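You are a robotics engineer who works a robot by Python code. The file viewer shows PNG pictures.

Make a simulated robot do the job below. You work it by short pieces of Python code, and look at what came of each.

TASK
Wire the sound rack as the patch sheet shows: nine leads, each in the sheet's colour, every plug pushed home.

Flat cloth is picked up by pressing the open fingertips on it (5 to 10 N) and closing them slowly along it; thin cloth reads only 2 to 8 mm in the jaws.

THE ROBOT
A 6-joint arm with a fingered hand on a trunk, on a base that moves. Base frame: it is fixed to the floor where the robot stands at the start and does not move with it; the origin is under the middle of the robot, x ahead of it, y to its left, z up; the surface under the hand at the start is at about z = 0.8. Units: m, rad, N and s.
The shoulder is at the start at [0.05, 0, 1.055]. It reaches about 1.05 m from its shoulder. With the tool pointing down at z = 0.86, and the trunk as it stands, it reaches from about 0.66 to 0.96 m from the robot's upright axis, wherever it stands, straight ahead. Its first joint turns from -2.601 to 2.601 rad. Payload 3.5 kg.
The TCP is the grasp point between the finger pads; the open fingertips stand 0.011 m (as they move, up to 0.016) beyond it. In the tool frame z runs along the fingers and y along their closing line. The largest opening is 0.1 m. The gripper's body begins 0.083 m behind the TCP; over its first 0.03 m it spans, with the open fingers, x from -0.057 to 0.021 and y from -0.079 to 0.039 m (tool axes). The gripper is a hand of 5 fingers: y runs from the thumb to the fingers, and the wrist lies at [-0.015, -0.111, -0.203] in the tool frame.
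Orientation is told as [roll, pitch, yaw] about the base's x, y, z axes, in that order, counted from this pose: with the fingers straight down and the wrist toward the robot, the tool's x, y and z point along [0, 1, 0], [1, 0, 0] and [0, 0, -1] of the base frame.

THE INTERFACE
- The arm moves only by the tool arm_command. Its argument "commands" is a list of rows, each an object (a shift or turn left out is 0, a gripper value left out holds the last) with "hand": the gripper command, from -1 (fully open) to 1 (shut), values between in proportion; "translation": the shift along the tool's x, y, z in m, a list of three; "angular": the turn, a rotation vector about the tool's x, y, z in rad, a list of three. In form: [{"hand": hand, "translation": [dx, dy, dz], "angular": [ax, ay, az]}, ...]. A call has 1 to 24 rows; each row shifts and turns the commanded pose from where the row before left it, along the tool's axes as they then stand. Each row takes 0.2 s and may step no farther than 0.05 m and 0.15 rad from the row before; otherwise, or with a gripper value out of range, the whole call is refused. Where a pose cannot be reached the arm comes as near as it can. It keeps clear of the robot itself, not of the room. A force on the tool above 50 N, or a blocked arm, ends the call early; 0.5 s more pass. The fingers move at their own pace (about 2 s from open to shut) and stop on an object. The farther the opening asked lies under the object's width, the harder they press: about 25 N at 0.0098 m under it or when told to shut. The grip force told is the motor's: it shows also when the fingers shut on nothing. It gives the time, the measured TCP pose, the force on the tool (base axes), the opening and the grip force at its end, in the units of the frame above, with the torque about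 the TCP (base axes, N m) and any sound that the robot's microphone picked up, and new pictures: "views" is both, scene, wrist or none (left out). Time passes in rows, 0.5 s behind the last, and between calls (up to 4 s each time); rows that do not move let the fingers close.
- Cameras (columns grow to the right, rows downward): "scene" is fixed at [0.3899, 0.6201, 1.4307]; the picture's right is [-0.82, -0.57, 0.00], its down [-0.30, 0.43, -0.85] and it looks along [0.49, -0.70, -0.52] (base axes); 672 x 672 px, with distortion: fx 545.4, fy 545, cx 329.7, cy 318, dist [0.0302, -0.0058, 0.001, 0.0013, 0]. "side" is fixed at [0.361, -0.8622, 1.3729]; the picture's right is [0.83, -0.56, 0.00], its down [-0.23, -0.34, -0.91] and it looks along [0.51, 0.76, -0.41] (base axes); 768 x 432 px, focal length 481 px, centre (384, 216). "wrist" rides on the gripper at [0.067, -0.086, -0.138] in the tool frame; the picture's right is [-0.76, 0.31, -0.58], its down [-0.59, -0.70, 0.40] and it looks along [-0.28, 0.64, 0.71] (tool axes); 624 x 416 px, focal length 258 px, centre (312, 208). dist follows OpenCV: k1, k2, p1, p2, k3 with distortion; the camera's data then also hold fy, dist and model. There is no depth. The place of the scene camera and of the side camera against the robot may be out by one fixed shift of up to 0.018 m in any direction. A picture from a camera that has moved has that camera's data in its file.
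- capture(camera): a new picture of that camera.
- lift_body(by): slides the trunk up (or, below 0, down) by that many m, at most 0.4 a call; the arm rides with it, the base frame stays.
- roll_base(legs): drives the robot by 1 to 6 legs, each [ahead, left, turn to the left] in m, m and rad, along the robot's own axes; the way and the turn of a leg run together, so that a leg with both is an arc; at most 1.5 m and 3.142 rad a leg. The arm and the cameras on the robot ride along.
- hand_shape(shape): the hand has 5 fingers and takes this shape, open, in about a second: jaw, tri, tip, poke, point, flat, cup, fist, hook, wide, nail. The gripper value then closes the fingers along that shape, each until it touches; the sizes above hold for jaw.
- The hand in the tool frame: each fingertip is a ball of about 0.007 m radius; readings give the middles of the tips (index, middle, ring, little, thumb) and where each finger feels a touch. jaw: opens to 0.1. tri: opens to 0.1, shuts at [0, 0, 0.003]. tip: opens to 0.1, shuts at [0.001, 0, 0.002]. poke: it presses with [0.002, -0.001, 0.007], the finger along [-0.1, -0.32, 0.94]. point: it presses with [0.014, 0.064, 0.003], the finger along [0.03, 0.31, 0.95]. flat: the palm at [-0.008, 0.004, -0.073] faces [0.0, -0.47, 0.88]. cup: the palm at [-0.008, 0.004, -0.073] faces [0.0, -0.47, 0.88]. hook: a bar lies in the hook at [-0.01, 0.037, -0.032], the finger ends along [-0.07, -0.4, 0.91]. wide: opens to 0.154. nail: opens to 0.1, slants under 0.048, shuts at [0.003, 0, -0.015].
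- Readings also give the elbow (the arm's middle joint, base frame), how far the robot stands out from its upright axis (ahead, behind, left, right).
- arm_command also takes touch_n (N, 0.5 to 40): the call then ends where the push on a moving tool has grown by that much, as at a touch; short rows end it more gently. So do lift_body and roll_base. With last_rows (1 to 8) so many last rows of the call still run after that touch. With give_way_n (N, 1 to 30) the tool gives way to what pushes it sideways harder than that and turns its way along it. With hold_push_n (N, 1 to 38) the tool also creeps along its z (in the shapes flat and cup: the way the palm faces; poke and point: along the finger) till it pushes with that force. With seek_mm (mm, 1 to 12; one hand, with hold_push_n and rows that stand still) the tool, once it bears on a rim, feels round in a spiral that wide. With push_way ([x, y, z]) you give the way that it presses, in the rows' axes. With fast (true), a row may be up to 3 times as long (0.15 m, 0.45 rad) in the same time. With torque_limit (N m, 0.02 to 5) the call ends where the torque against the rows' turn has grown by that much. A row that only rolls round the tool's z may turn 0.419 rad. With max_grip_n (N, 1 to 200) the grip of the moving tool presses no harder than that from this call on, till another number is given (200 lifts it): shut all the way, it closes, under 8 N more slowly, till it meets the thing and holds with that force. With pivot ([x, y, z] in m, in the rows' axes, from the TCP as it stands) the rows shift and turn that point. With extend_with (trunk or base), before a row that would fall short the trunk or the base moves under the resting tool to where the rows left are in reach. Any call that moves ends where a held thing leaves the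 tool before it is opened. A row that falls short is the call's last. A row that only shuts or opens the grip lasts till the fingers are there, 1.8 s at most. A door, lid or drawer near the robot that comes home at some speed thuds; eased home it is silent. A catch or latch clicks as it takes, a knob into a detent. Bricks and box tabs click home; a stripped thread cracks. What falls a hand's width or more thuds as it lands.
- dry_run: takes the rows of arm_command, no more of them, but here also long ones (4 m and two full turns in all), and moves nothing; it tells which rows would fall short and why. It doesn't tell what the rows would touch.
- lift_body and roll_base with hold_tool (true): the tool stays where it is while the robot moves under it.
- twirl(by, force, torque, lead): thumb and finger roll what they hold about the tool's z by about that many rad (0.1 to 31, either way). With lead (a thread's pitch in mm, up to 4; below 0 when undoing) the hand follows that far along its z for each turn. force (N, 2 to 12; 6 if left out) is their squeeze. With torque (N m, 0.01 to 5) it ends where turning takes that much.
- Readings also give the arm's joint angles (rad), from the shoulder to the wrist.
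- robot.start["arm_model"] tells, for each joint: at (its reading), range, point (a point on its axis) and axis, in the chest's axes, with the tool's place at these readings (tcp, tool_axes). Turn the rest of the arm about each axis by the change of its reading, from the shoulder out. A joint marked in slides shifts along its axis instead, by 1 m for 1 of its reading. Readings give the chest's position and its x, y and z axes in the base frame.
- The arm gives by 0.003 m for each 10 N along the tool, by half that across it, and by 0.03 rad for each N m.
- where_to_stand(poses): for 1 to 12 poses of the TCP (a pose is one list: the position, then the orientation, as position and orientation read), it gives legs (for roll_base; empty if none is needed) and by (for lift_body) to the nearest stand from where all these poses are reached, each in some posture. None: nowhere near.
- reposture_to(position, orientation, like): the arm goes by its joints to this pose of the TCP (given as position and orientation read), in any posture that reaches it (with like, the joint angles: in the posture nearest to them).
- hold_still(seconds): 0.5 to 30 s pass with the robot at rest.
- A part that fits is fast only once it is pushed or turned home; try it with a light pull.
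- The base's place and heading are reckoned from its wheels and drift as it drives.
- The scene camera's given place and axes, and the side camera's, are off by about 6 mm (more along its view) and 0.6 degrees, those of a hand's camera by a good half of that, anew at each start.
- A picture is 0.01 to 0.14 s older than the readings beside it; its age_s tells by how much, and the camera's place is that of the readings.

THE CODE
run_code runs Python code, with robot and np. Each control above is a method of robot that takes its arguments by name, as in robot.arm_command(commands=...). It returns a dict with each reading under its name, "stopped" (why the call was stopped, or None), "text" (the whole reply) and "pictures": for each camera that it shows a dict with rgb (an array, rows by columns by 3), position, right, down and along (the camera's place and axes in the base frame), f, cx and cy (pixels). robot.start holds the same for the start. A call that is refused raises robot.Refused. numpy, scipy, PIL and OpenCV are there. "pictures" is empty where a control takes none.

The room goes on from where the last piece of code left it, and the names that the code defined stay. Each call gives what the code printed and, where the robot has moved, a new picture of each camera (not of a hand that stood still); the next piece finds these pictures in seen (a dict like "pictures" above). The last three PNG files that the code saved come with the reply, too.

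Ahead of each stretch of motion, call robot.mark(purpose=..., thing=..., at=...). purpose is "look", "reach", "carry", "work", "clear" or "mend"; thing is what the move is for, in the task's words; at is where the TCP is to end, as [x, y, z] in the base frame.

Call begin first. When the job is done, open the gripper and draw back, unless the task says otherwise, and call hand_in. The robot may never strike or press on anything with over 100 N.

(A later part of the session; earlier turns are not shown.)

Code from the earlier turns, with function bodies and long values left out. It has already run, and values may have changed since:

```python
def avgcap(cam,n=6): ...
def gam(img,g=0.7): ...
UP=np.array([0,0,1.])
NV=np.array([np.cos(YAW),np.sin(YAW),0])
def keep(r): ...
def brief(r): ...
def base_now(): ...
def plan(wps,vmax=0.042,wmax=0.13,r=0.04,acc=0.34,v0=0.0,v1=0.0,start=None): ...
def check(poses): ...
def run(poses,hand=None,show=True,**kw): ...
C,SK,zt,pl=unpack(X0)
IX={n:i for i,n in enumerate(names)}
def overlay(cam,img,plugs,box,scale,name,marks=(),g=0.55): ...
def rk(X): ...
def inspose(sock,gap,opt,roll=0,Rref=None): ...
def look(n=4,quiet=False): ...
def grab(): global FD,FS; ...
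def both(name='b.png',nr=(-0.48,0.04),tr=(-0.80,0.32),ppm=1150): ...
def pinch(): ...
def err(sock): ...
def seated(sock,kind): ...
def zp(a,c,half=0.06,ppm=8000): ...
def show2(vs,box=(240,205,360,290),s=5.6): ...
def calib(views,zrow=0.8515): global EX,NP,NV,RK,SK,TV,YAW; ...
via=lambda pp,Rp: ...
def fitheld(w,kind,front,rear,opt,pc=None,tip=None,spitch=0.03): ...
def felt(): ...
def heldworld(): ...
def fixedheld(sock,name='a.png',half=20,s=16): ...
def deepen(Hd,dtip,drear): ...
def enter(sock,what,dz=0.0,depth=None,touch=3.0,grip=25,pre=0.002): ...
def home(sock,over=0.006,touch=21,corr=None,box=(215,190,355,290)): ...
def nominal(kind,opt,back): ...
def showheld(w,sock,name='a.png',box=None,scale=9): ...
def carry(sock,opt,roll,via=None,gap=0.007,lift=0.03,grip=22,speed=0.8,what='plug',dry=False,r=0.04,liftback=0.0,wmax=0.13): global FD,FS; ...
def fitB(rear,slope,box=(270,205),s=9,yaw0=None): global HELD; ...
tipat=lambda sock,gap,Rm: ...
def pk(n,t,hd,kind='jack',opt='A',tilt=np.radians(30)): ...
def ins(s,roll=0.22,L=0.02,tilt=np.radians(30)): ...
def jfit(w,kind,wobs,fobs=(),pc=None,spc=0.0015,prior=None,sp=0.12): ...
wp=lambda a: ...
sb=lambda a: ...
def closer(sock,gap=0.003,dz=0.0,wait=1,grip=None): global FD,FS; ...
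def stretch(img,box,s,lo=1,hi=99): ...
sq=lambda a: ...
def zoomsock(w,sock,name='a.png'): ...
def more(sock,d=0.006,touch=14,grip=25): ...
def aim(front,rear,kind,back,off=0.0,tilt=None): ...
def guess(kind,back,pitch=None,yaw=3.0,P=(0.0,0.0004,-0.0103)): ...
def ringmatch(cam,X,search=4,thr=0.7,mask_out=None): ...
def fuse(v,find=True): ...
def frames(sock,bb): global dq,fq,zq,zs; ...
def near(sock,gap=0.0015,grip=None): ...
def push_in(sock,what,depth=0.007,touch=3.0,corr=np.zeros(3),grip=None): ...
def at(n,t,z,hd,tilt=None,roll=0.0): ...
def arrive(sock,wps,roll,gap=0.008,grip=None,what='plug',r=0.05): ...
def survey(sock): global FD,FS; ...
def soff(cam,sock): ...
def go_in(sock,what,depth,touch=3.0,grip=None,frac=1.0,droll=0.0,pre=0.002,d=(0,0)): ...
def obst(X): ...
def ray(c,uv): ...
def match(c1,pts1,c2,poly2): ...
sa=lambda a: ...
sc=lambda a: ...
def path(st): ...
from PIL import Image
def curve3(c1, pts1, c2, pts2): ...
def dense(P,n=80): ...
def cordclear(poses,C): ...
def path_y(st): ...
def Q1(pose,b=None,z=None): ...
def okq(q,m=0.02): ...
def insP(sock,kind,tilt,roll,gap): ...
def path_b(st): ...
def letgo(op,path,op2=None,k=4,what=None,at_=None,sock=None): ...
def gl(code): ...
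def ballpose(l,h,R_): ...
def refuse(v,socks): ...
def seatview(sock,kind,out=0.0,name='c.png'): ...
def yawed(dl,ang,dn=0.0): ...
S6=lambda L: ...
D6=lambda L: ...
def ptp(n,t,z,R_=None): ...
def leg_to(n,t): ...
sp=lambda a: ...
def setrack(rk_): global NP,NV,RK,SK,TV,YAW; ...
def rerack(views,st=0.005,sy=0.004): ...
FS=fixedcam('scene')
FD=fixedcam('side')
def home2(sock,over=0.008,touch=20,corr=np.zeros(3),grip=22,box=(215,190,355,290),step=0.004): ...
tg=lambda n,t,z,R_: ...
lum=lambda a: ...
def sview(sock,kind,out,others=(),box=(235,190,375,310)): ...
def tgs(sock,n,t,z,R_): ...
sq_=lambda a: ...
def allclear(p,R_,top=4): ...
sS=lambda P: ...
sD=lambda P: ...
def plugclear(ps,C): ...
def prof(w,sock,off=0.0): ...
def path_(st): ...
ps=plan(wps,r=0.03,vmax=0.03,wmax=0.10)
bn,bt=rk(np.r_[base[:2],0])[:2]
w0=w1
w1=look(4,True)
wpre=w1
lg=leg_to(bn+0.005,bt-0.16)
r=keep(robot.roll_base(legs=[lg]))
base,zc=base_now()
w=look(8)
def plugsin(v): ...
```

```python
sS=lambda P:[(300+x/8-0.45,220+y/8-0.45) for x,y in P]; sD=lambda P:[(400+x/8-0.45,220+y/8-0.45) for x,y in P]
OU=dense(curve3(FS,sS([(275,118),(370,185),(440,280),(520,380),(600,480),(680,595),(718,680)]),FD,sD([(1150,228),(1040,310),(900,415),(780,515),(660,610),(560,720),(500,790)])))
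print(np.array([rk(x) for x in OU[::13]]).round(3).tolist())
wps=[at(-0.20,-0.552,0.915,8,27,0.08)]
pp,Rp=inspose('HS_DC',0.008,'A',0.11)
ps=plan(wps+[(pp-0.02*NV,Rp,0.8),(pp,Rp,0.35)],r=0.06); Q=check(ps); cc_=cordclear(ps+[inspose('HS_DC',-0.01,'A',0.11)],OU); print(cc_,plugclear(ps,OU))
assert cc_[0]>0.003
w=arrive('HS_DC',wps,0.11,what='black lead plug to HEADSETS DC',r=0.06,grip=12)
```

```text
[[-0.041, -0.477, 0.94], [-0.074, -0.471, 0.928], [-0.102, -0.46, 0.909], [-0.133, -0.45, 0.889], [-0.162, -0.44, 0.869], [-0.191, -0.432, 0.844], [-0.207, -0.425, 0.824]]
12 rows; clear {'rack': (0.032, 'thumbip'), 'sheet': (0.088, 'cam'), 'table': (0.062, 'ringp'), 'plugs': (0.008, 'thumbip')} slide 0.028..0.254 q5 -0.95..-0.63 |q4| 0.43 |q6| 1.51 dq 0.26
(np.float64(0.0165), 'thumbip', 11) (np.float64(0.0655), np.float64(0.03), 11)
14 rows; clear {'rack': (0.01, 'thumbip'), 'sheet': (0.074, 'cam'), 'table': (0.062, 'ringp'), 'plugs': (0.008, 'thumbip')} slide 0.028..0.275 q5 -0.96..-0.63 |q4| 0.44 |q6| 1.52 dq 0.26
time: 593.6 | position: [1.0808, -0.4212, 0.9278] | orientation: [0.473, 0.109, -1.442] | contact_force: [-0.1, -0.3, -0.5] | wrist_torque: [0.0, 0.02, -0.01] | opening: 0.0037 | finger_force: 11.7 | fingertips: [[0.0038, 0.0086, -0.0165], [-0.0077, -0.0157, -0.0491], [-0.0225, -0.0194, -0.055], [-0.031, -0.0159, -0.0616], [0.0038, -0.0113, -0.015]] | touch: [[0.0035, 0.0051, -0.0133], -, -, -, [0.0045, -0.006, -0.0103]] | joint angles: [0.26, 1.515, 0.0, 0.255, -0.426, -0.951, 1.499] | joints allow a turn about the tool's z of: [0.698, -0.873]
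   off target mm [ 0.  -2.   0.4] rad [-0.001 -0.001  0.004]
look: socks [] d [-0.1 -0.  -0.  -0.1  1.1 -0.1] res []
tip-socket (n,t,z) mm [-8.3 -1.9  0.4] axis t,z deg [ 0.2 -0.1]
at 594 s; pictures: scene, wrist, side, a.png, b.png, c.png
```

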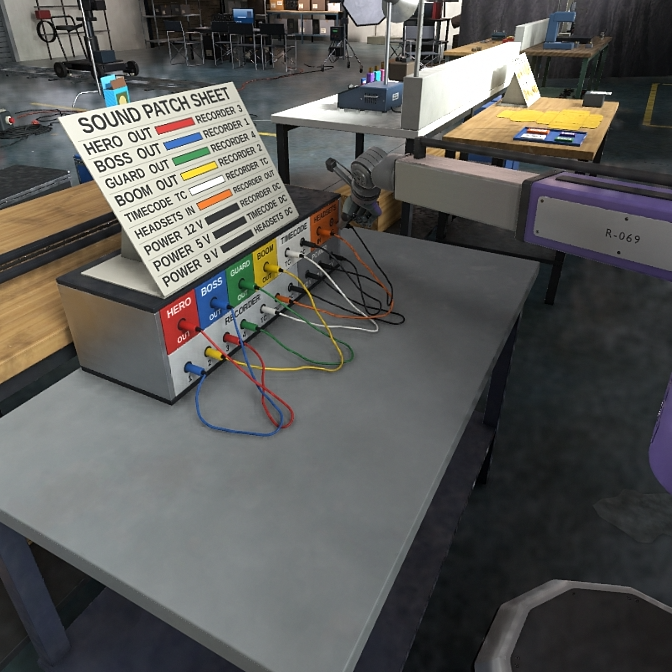

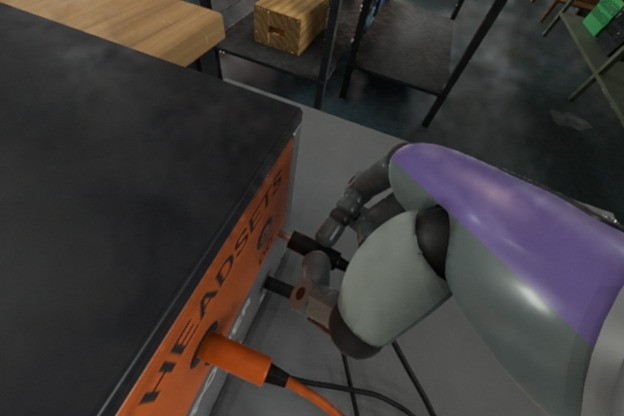

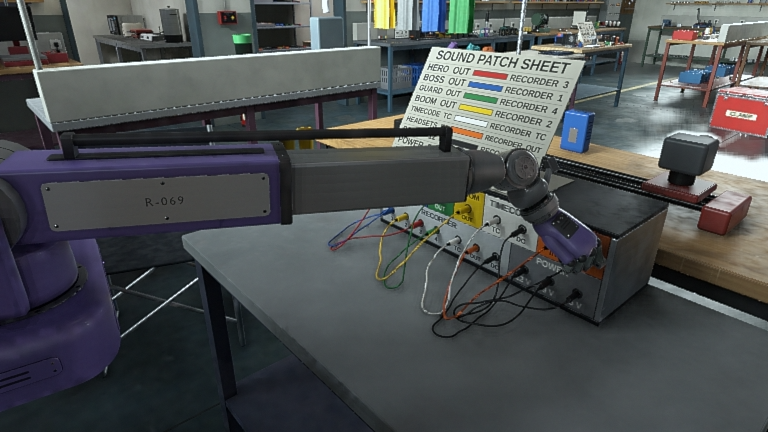

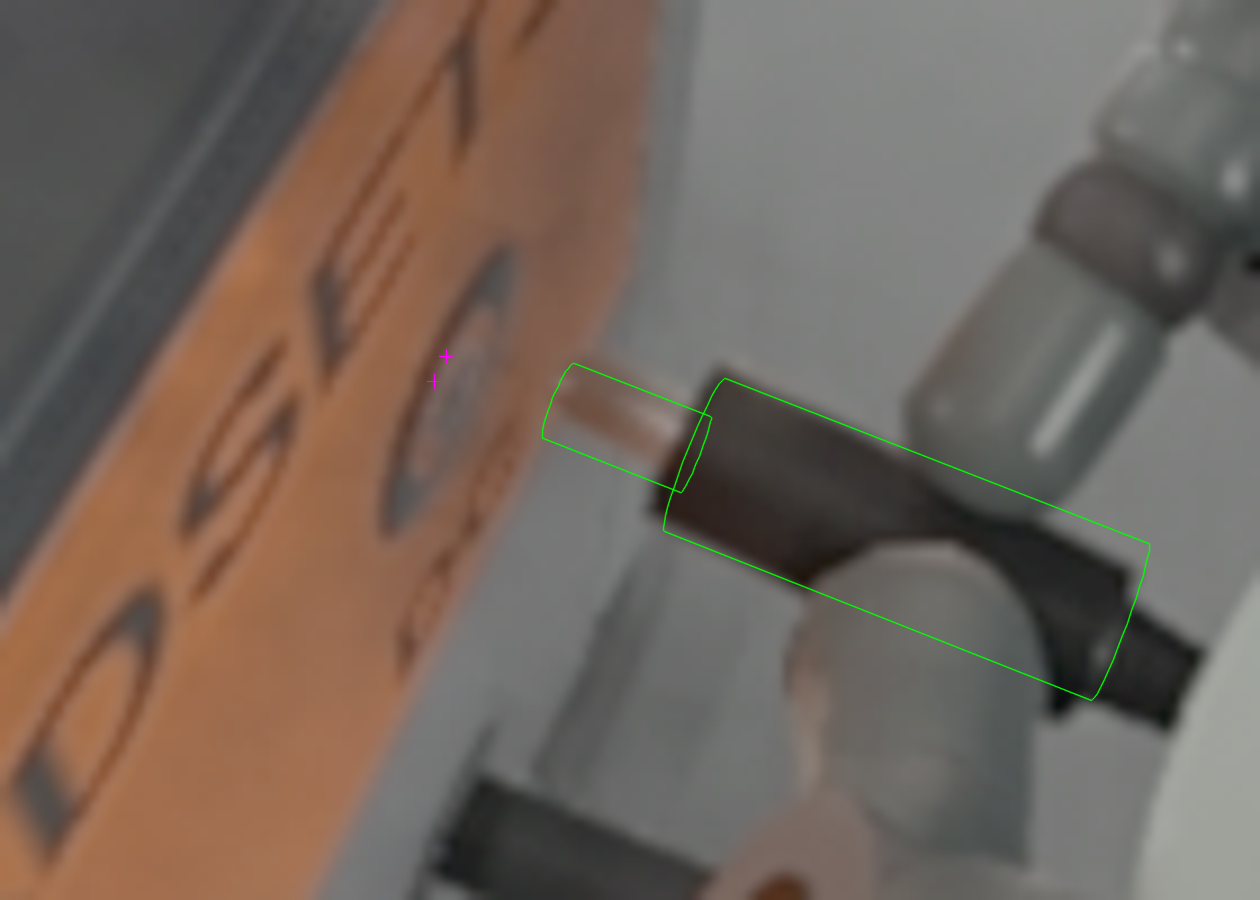

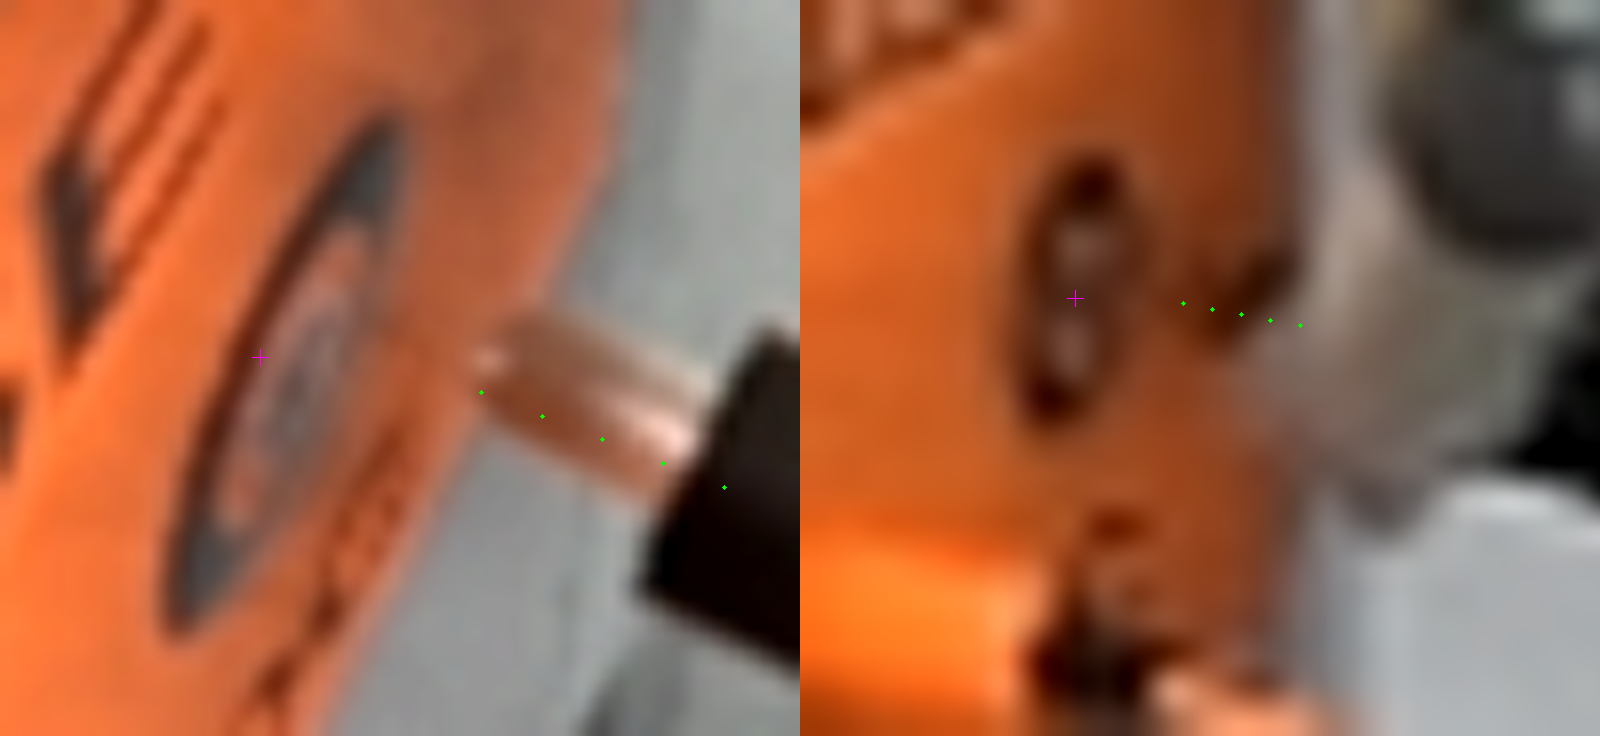

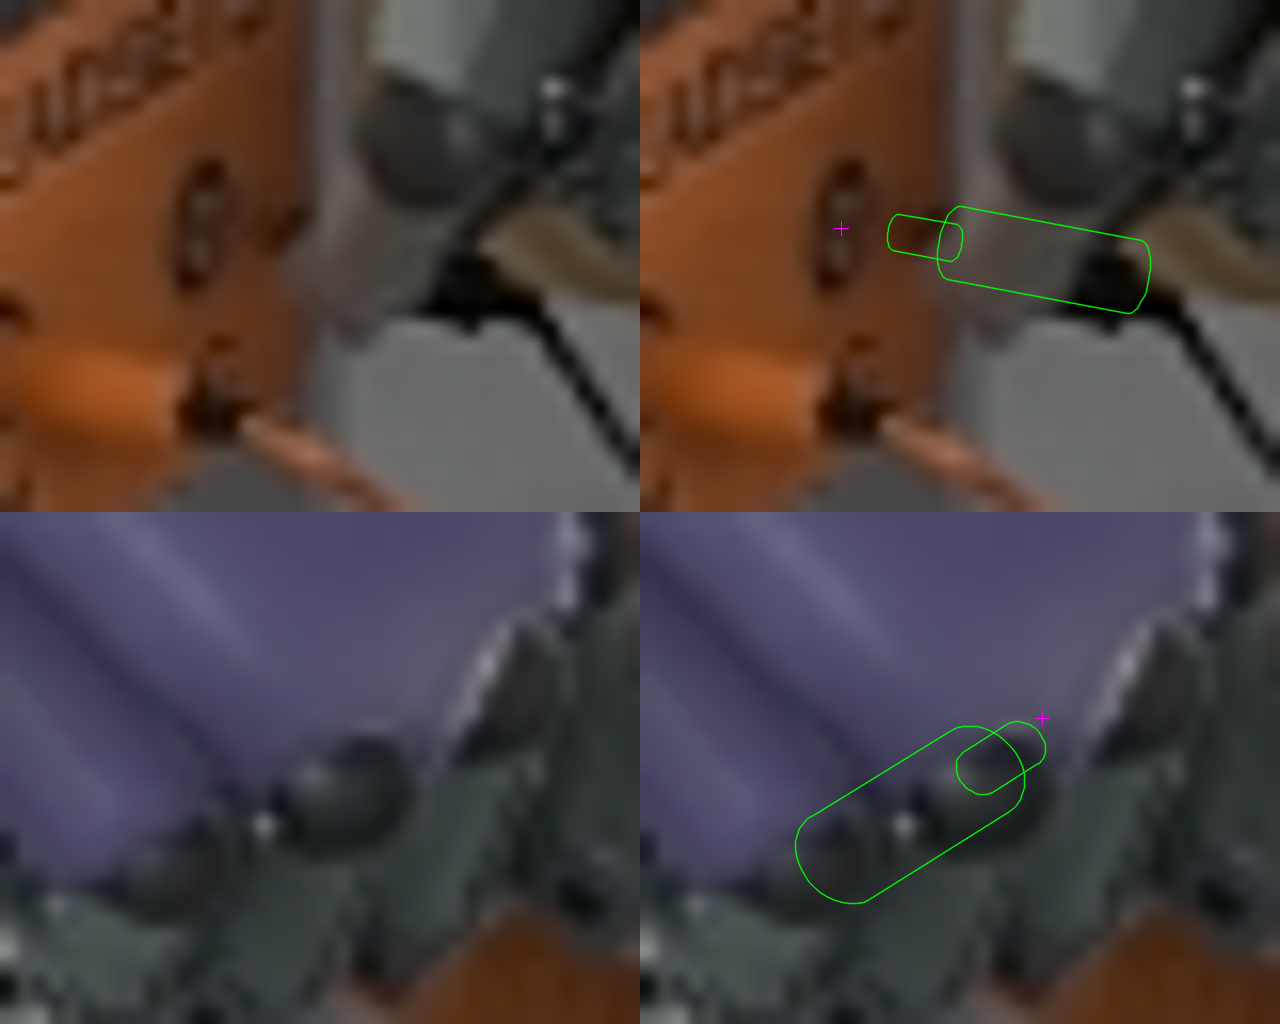

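```python
oS=soff(FS,'HS_DC'); print(oS)
refuse(w,{'HS_DC':zq((286,376))})
H1=jfit(w,'dc',[('tip',zq((490,352)),0.6),('axis',zq((580,398)),0.35),('front',zq((700,457)),0.35),('rear',wp((1093,643)),0.5)],
        [(FS,'axis',fq((535,308))+oS,0.35),(FS,'axis',fq((465,289))+oS,0.4),(FS,'axis',zs((1230,297))+oS,0.5)],pc=felt(),spc=0.0015,sp=0.2)
HELD=H1; showheld(w,'HS_DC'); fixedheld('HS_DC','c.png',half=16,s=24)
```

```text
[-0.1299  0.0809]
d [ 1.1 -0.   0.3 -0.1  0.6 -0.1] [0.001, 0.002, 0.001, 0.002]
res [ 0.4  0.3  0.5 -0.4 -1.  -1.6 -0.8 -0.1  1.3  0.8 -0.7 -0.  -0.5 -0.7 -0. ] 
 axis at pinch [  1.2  -0.  -11.2] behind front 20.1 pitch 22.5 yaw 3.8
tip-socket (n,t,z) mm [-6.2 -3.6  1.1] axis t,z deg [-3.6  4.1]
at 594 s; pictures: a.png, c.png
```

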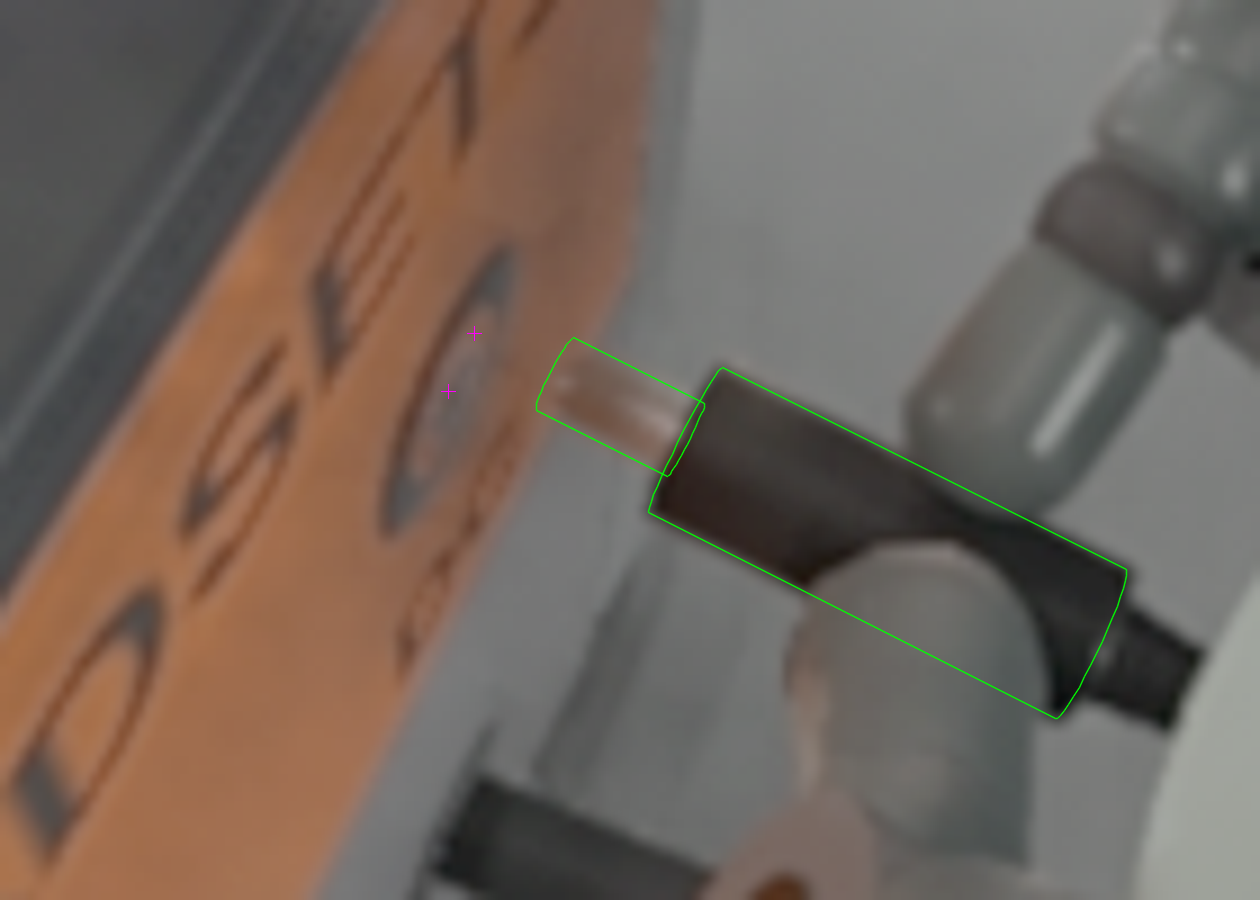

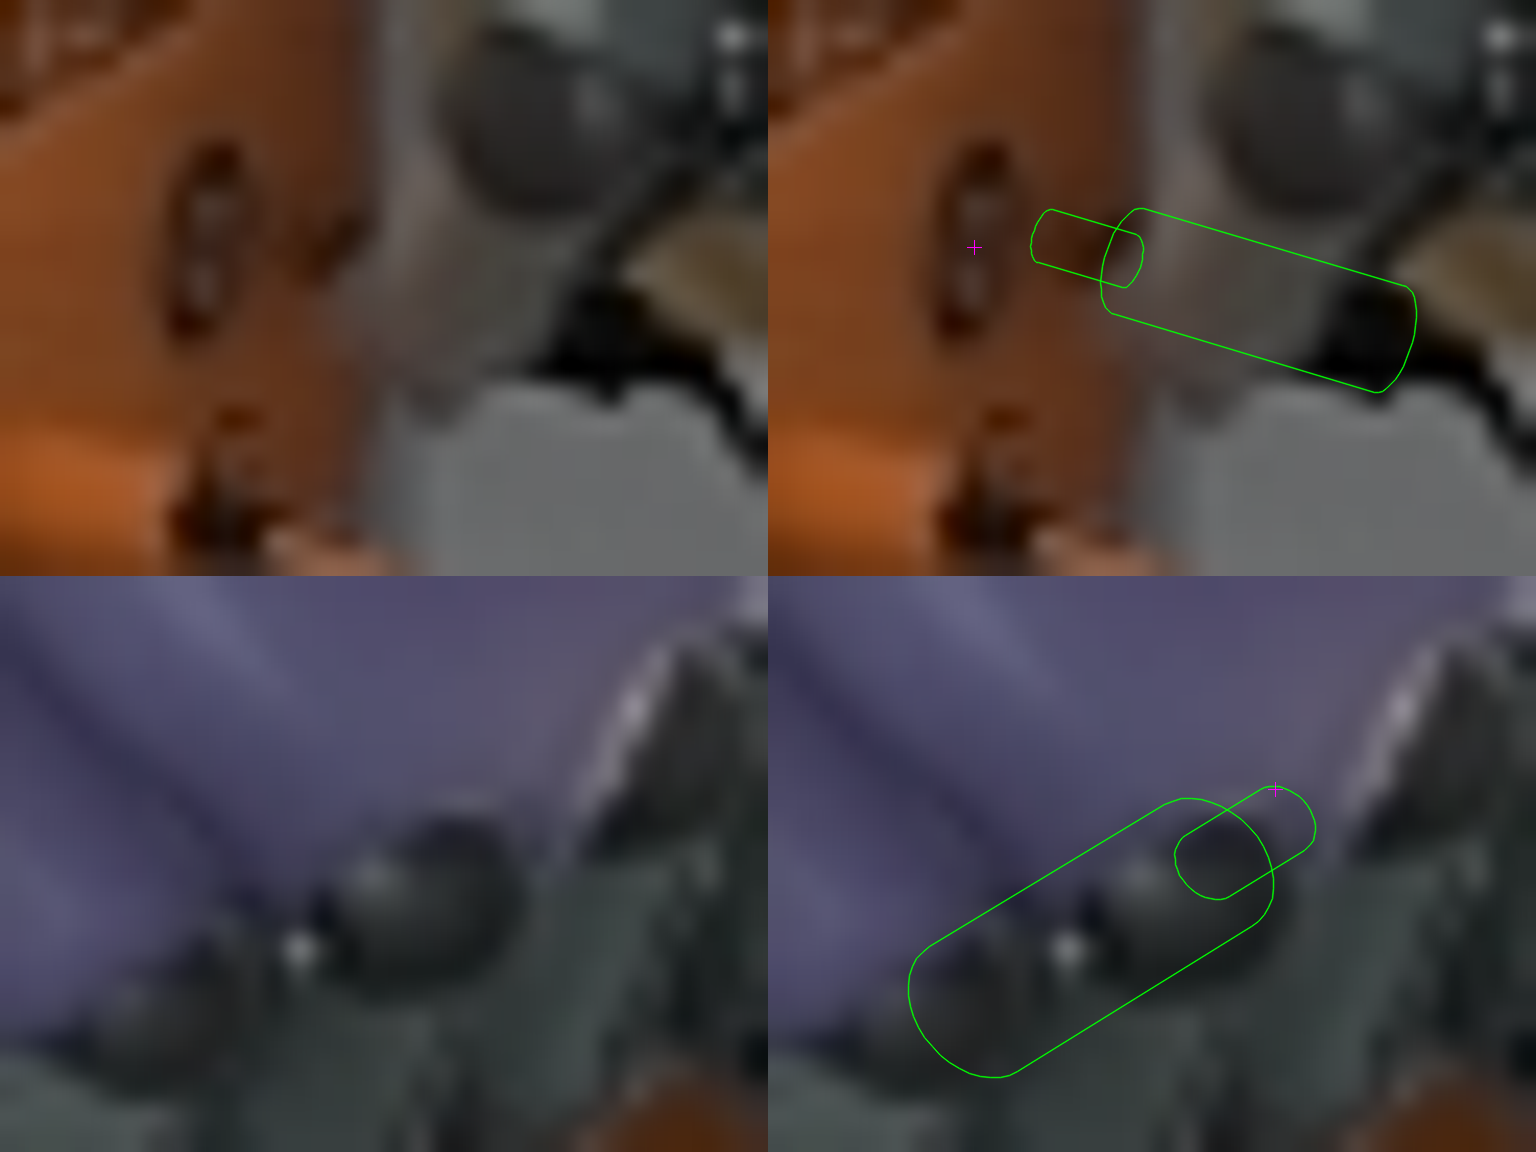

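```python
w,e,r=go_in('HS_DC','black lead plug into HEADSETS DC',-0.0025,3.0,grip=12,pre=0.0025)
w=survey('HS_DC')
```

```text
4 rows; clear {'rack': (0.01, 'idxdip'), 'sheet': (0.071, 'cam'), 'table': (0.137, 'ringp'), 'plugs': (0.01, 'thumbip')} slide 0.261..0.282 q5 -1.00..-0.97 |q4| 0.41 |q6| 1.44 dq 0.05
time: 594.5 | position: [1.083, -0.4189, 0.9279] | orientation: [0.397, 0.11, -1.389] | contact_force: [-0.4, 0.8, 0.5] | wrist_torque: [0.0, 0.01, 0.01] | opening: 0.0037 | finger_force: 12.6 | fingertips: [[0.0038, 0.0086, -0.0165], [-0.0077, -0.0157, -0.0491], [-0.0225, -0.0194, -0.055], [-0.031, -0.0159, -0.0616], [0.0038, -0.0113, -0.015]] | touch: [[0.004, 0.0046, -0.0132], -, -, -, [0.0042, -0.0064, -0.0109]] | joint angles: [0.258, 1.527, 0.0, 0.265, -0.403, -1.0, 1.401] | joints allow a turn about the tool's z of: [0.698, -2.269]
   off target mm [-1.3  0.1 -1. ] rad [-0.002  0.002 -0.001]
look: socks [] d [-0.1  1.   0.4  0.  -0.1 -1.5] res []
entered [-3.7  1.2 -0.7]
tip-socket (n,t,z) mm [-3.7  1.2 -0.7] axis t,z deg [-0.1 -0.1]
look: socks [] d [-0.   0.5  0.2  0.  -0.1 -0.8] res []
tip-socket (n,t,z) mm [-3.7  2.  -0.4] axis t,z deg [-0.2 -0.1]
at 595 s; pictures: scene, wrist, side, a.png, b.png, c.png
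```

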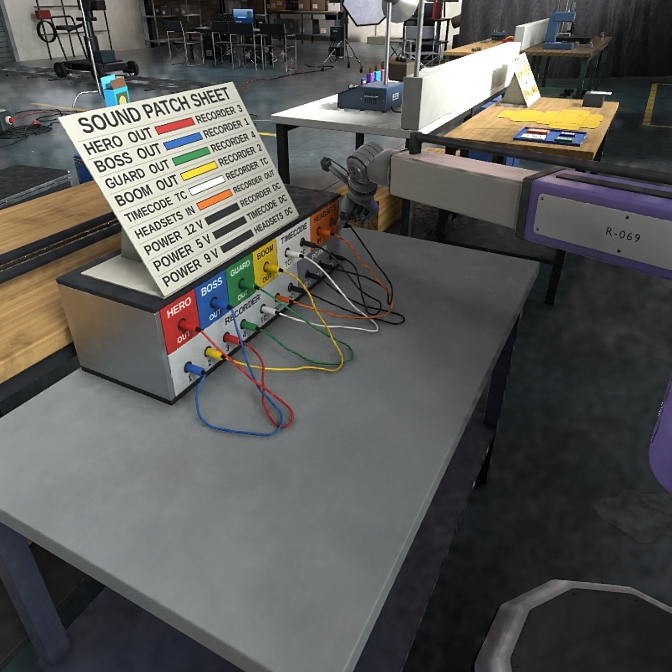

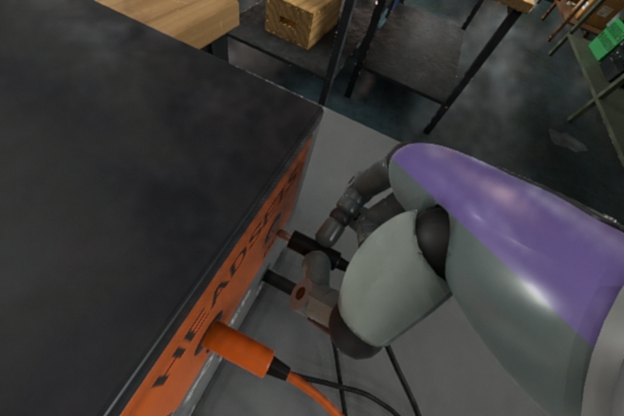

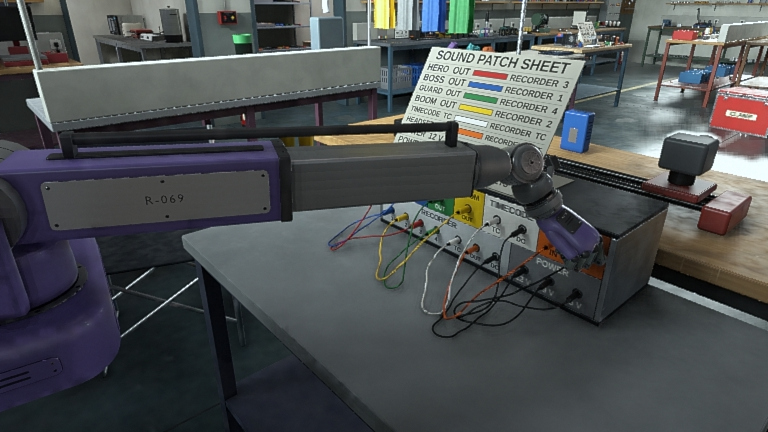

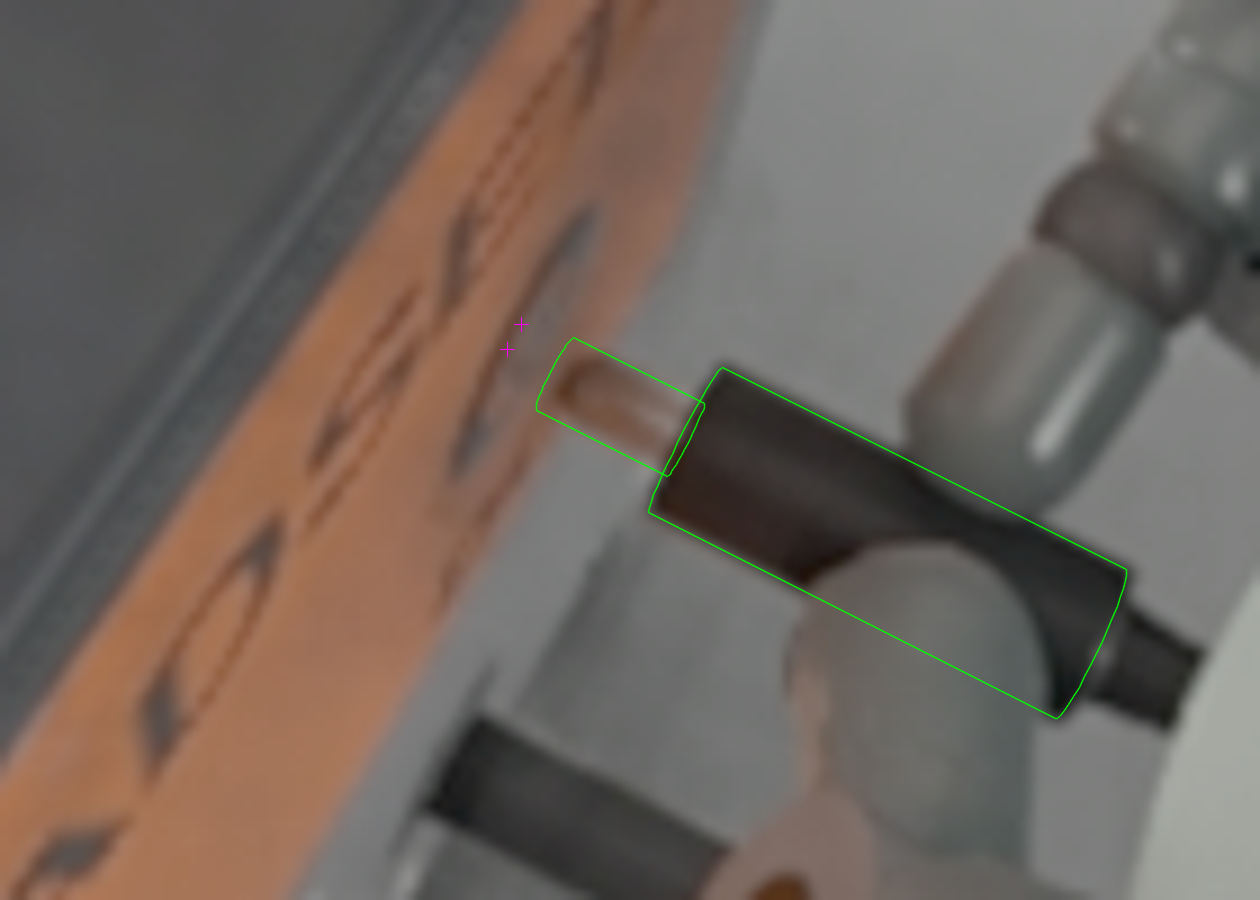

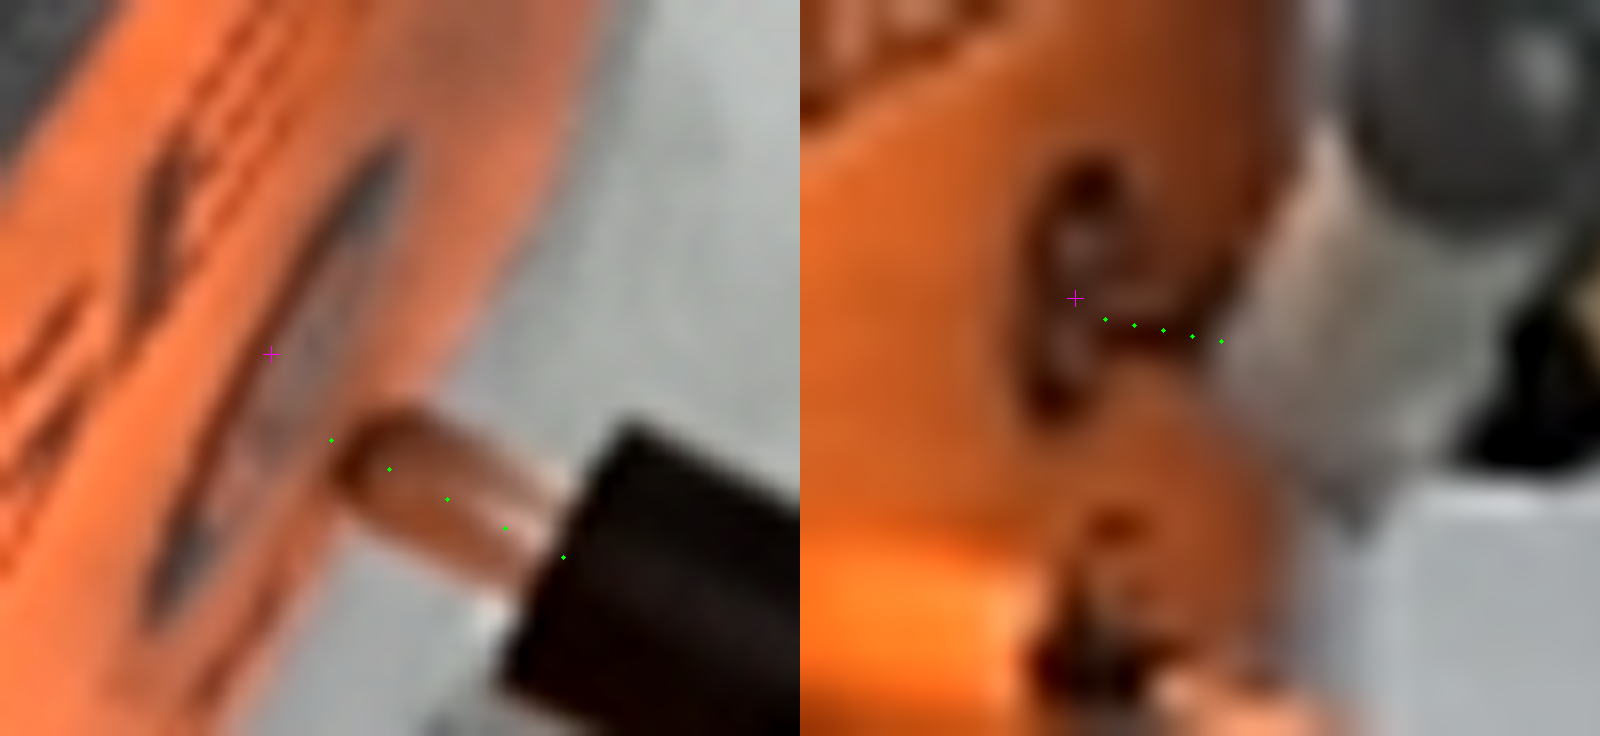

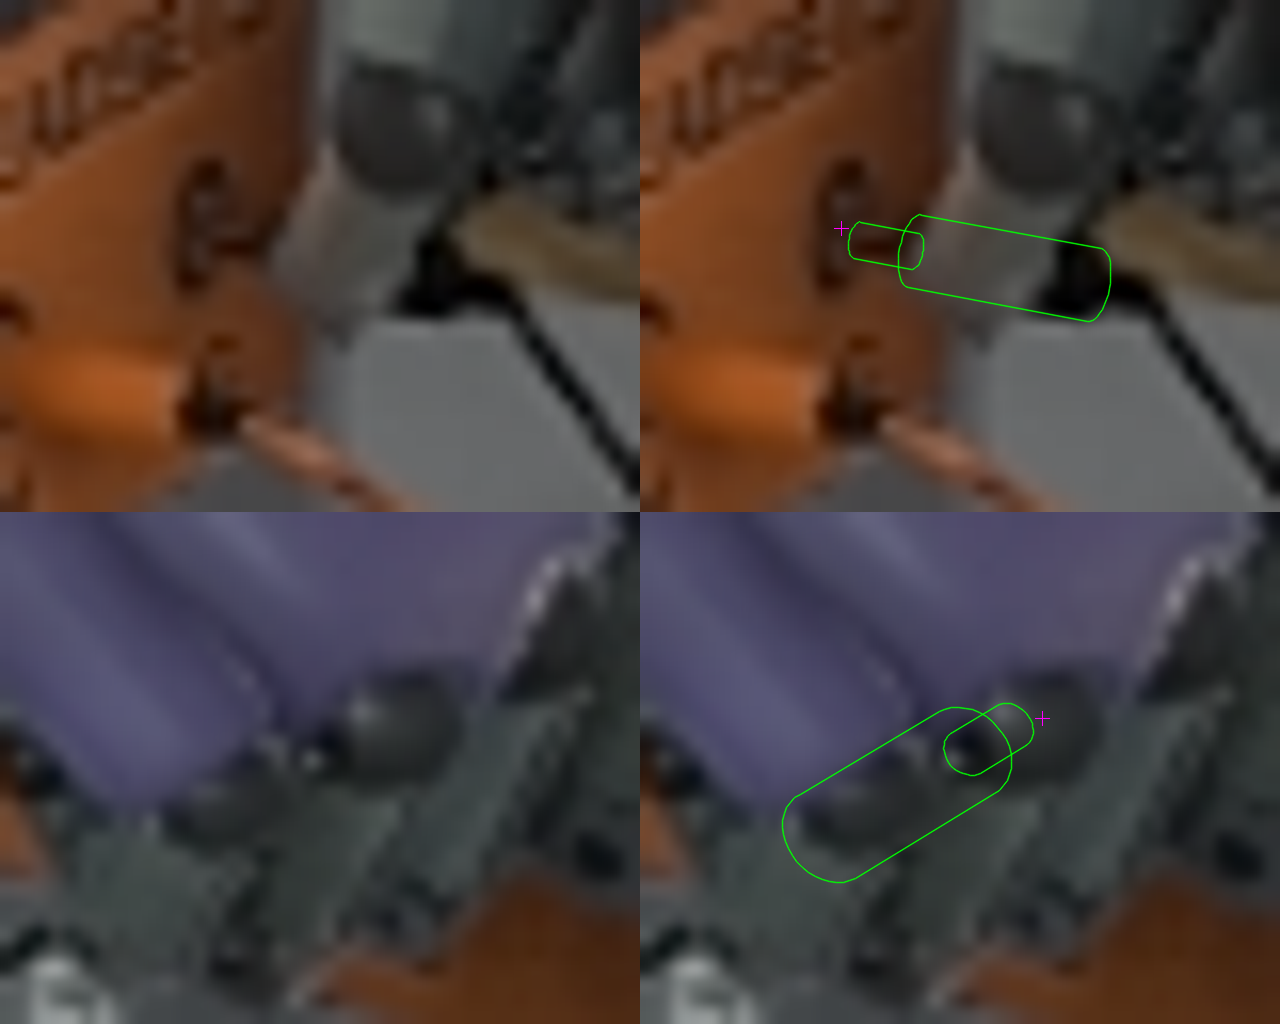

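```python
refuse(w,{'HS_DC':zq((280,381))}); print((err('HS_DC')*1000).round(1))
w,e,r=go_in('HS_DC','black lead plug into HEADSETS DC',0.006,3.0,grip=12,pre=0.003,frac=0.0,d=(0.0,-0.0002))
```

```text
d [ 0.8 -0.3  0.5  0.  -0.  -0.4] [0.001, 0.002, 0.001, 0.002]
[-2.9  1.3  0. ]
6 rows; clear {'rack': (0.01, 'idxdip'), 'sheet': (0.07, 'cam'), 'table': (0.139, 'ringp'), 'plugs': (0.01, 'thumbip')} slide 0.267..0.283 q5 -1.00..-1.00 |q4| 0.41 |q6| 1.41 dq 0.01
time: 596.1 | position: [1.0899, -0.4188, 0.9284] | orientation: [0.398, 0.11, -1.389] | contact_force: [-0.2, 0.4, -0.8] | wrist_torque: [0.01, -0.02, 0.0] | opening: 0.0037 | finger_force: 12.5 | fingertips: [[0.0038, 0.0086, -0.0165], [-0.0077, -0.0157, -0.0491], [-0.0225, -0.0194, -0.055], [-0.031, -0.0159, -0.0616], [0.0031, -0.0106, -0.0152]] | touch: [[0.003, 0.006, -0.0119], -, -, -, [0.0026, -0.0049, -0.0102]] | joint angles: [0.257, 1.527, 0.0, 0.271, -0.403, -1.0, 1.403] | joints allow a turn about the tool's z of: [0.524, -2.269] | stopped in row 5: the force on the tool changed by as much as was asked; the commanded pose now lies on the row's line, as far along as the tool got
   off target mm [-2.8 -0.9 -0.4] rad [ 0.    -0.001  0.003]
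look: socks [] d [-0.5  0.4  0.3  0.  -0.1 -2.1] res []
entered [ 2.6 -0.  -0.2]
tip-socket (n,t,z) mm [ 2.6 -0.  -0.2] axis t,z deg [-0.2 -0.1]
at 596 s; pictures: scene, wrist, side, a.png
```

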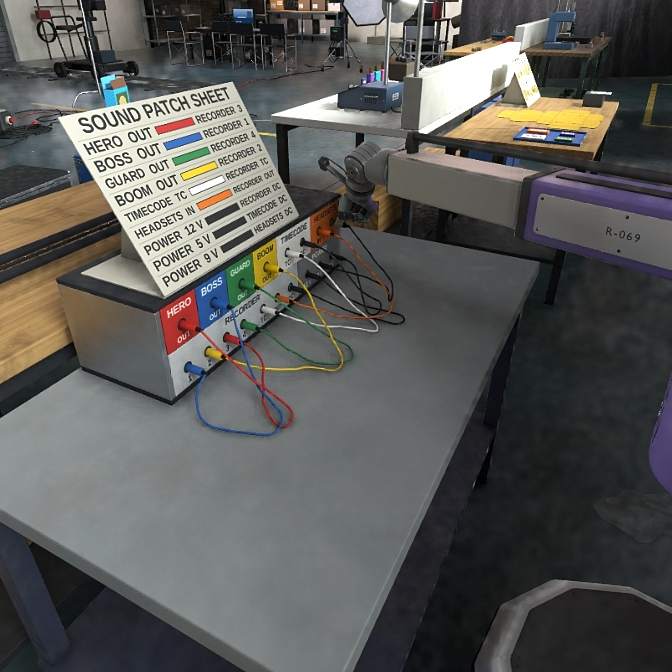

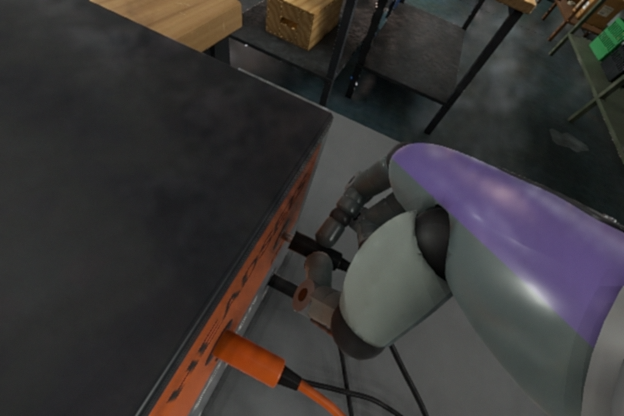

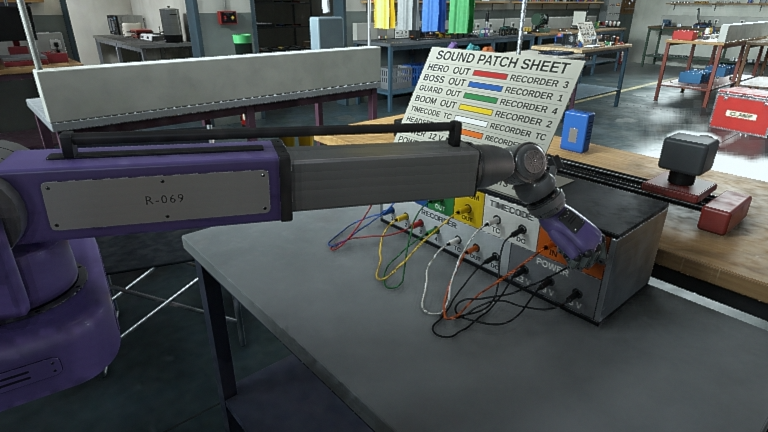

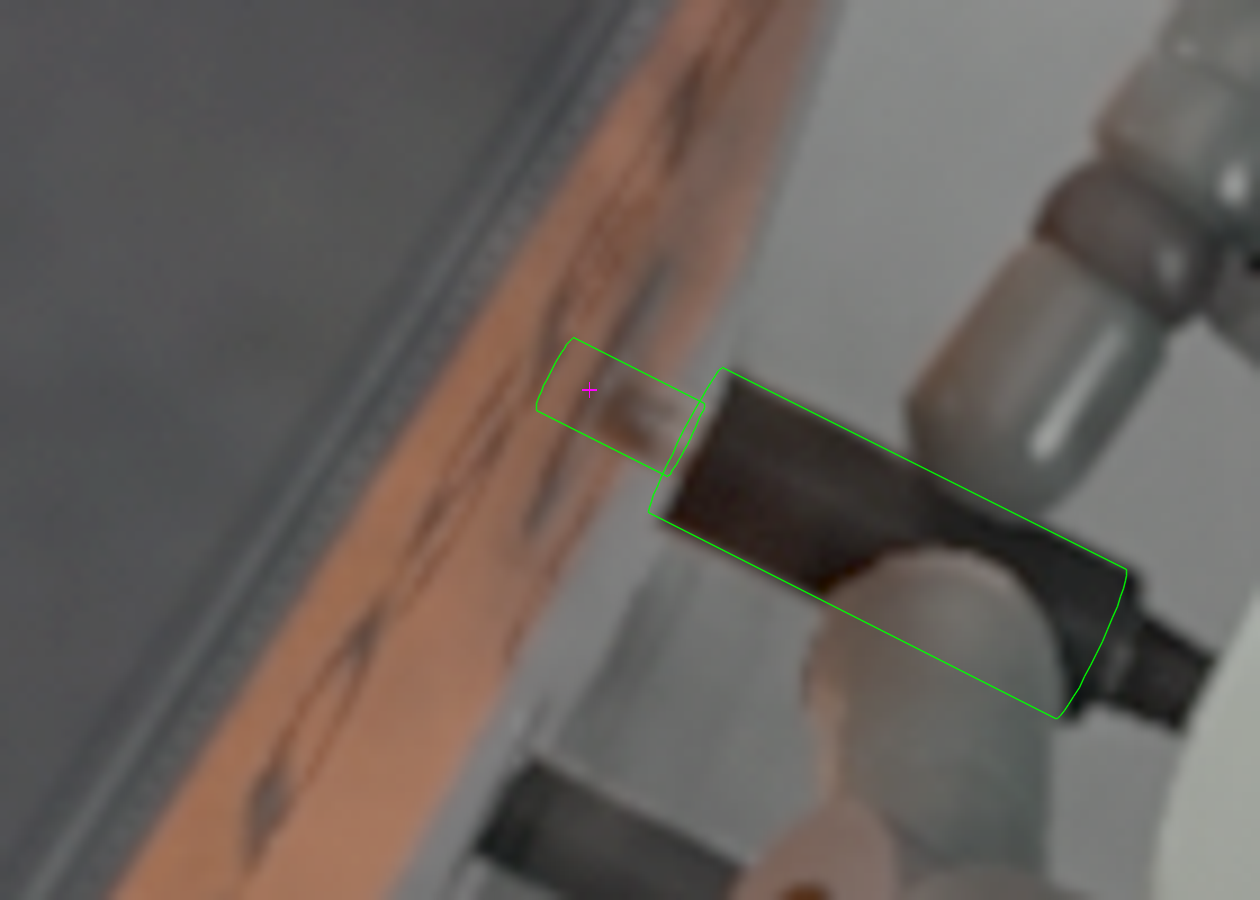

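```python
w,r=home2('HS_DC',over=0.0075,touch=20,corr=-0.0003*UP,grip=22,box=(245,195,375,290),step=0.003)
```

```text
time: 597.6 | position: [1.0983, -0.4181, 0.9291] | orientation: [0.4, 0.111, -1.396] | contact_force: [-12.4, -4.2, 0.4] | wrist_torque: [0.03, -0.12, -0.06] | opening: 0.0036 | finger_force: 21.5 | fingertips: [[0.0036, 0.0099, -0.0152], [-0.0077, -0.0157, -0.0491], [-0.0225, -0.0194, -0.055], [-0.031, -0.0159, -0.0616], [0.0027, -0.009, -0.016]] | touch: [[0.0008, 0.0064, -0.0102], -, -, -, [0.0004, -0.0052, -0.0083]] | joint angles: [0.25, 1.529, 0.0, 0.281, -0.408, -1.007, 1.414] | joints allow a turn about the tool's z of: [0.524, -2.094]
   off target mm [-5.8 -1.5  0.7] rad [ 0.001 -0.002 -0.005]
look: socks [] d [-0.5  0.1  0.2 -0.2  0.7 -0.7] res []
tip-socket [11.  -0.8  0.4]
at 598 s; pictures: scene, wrist, side, a.png
```

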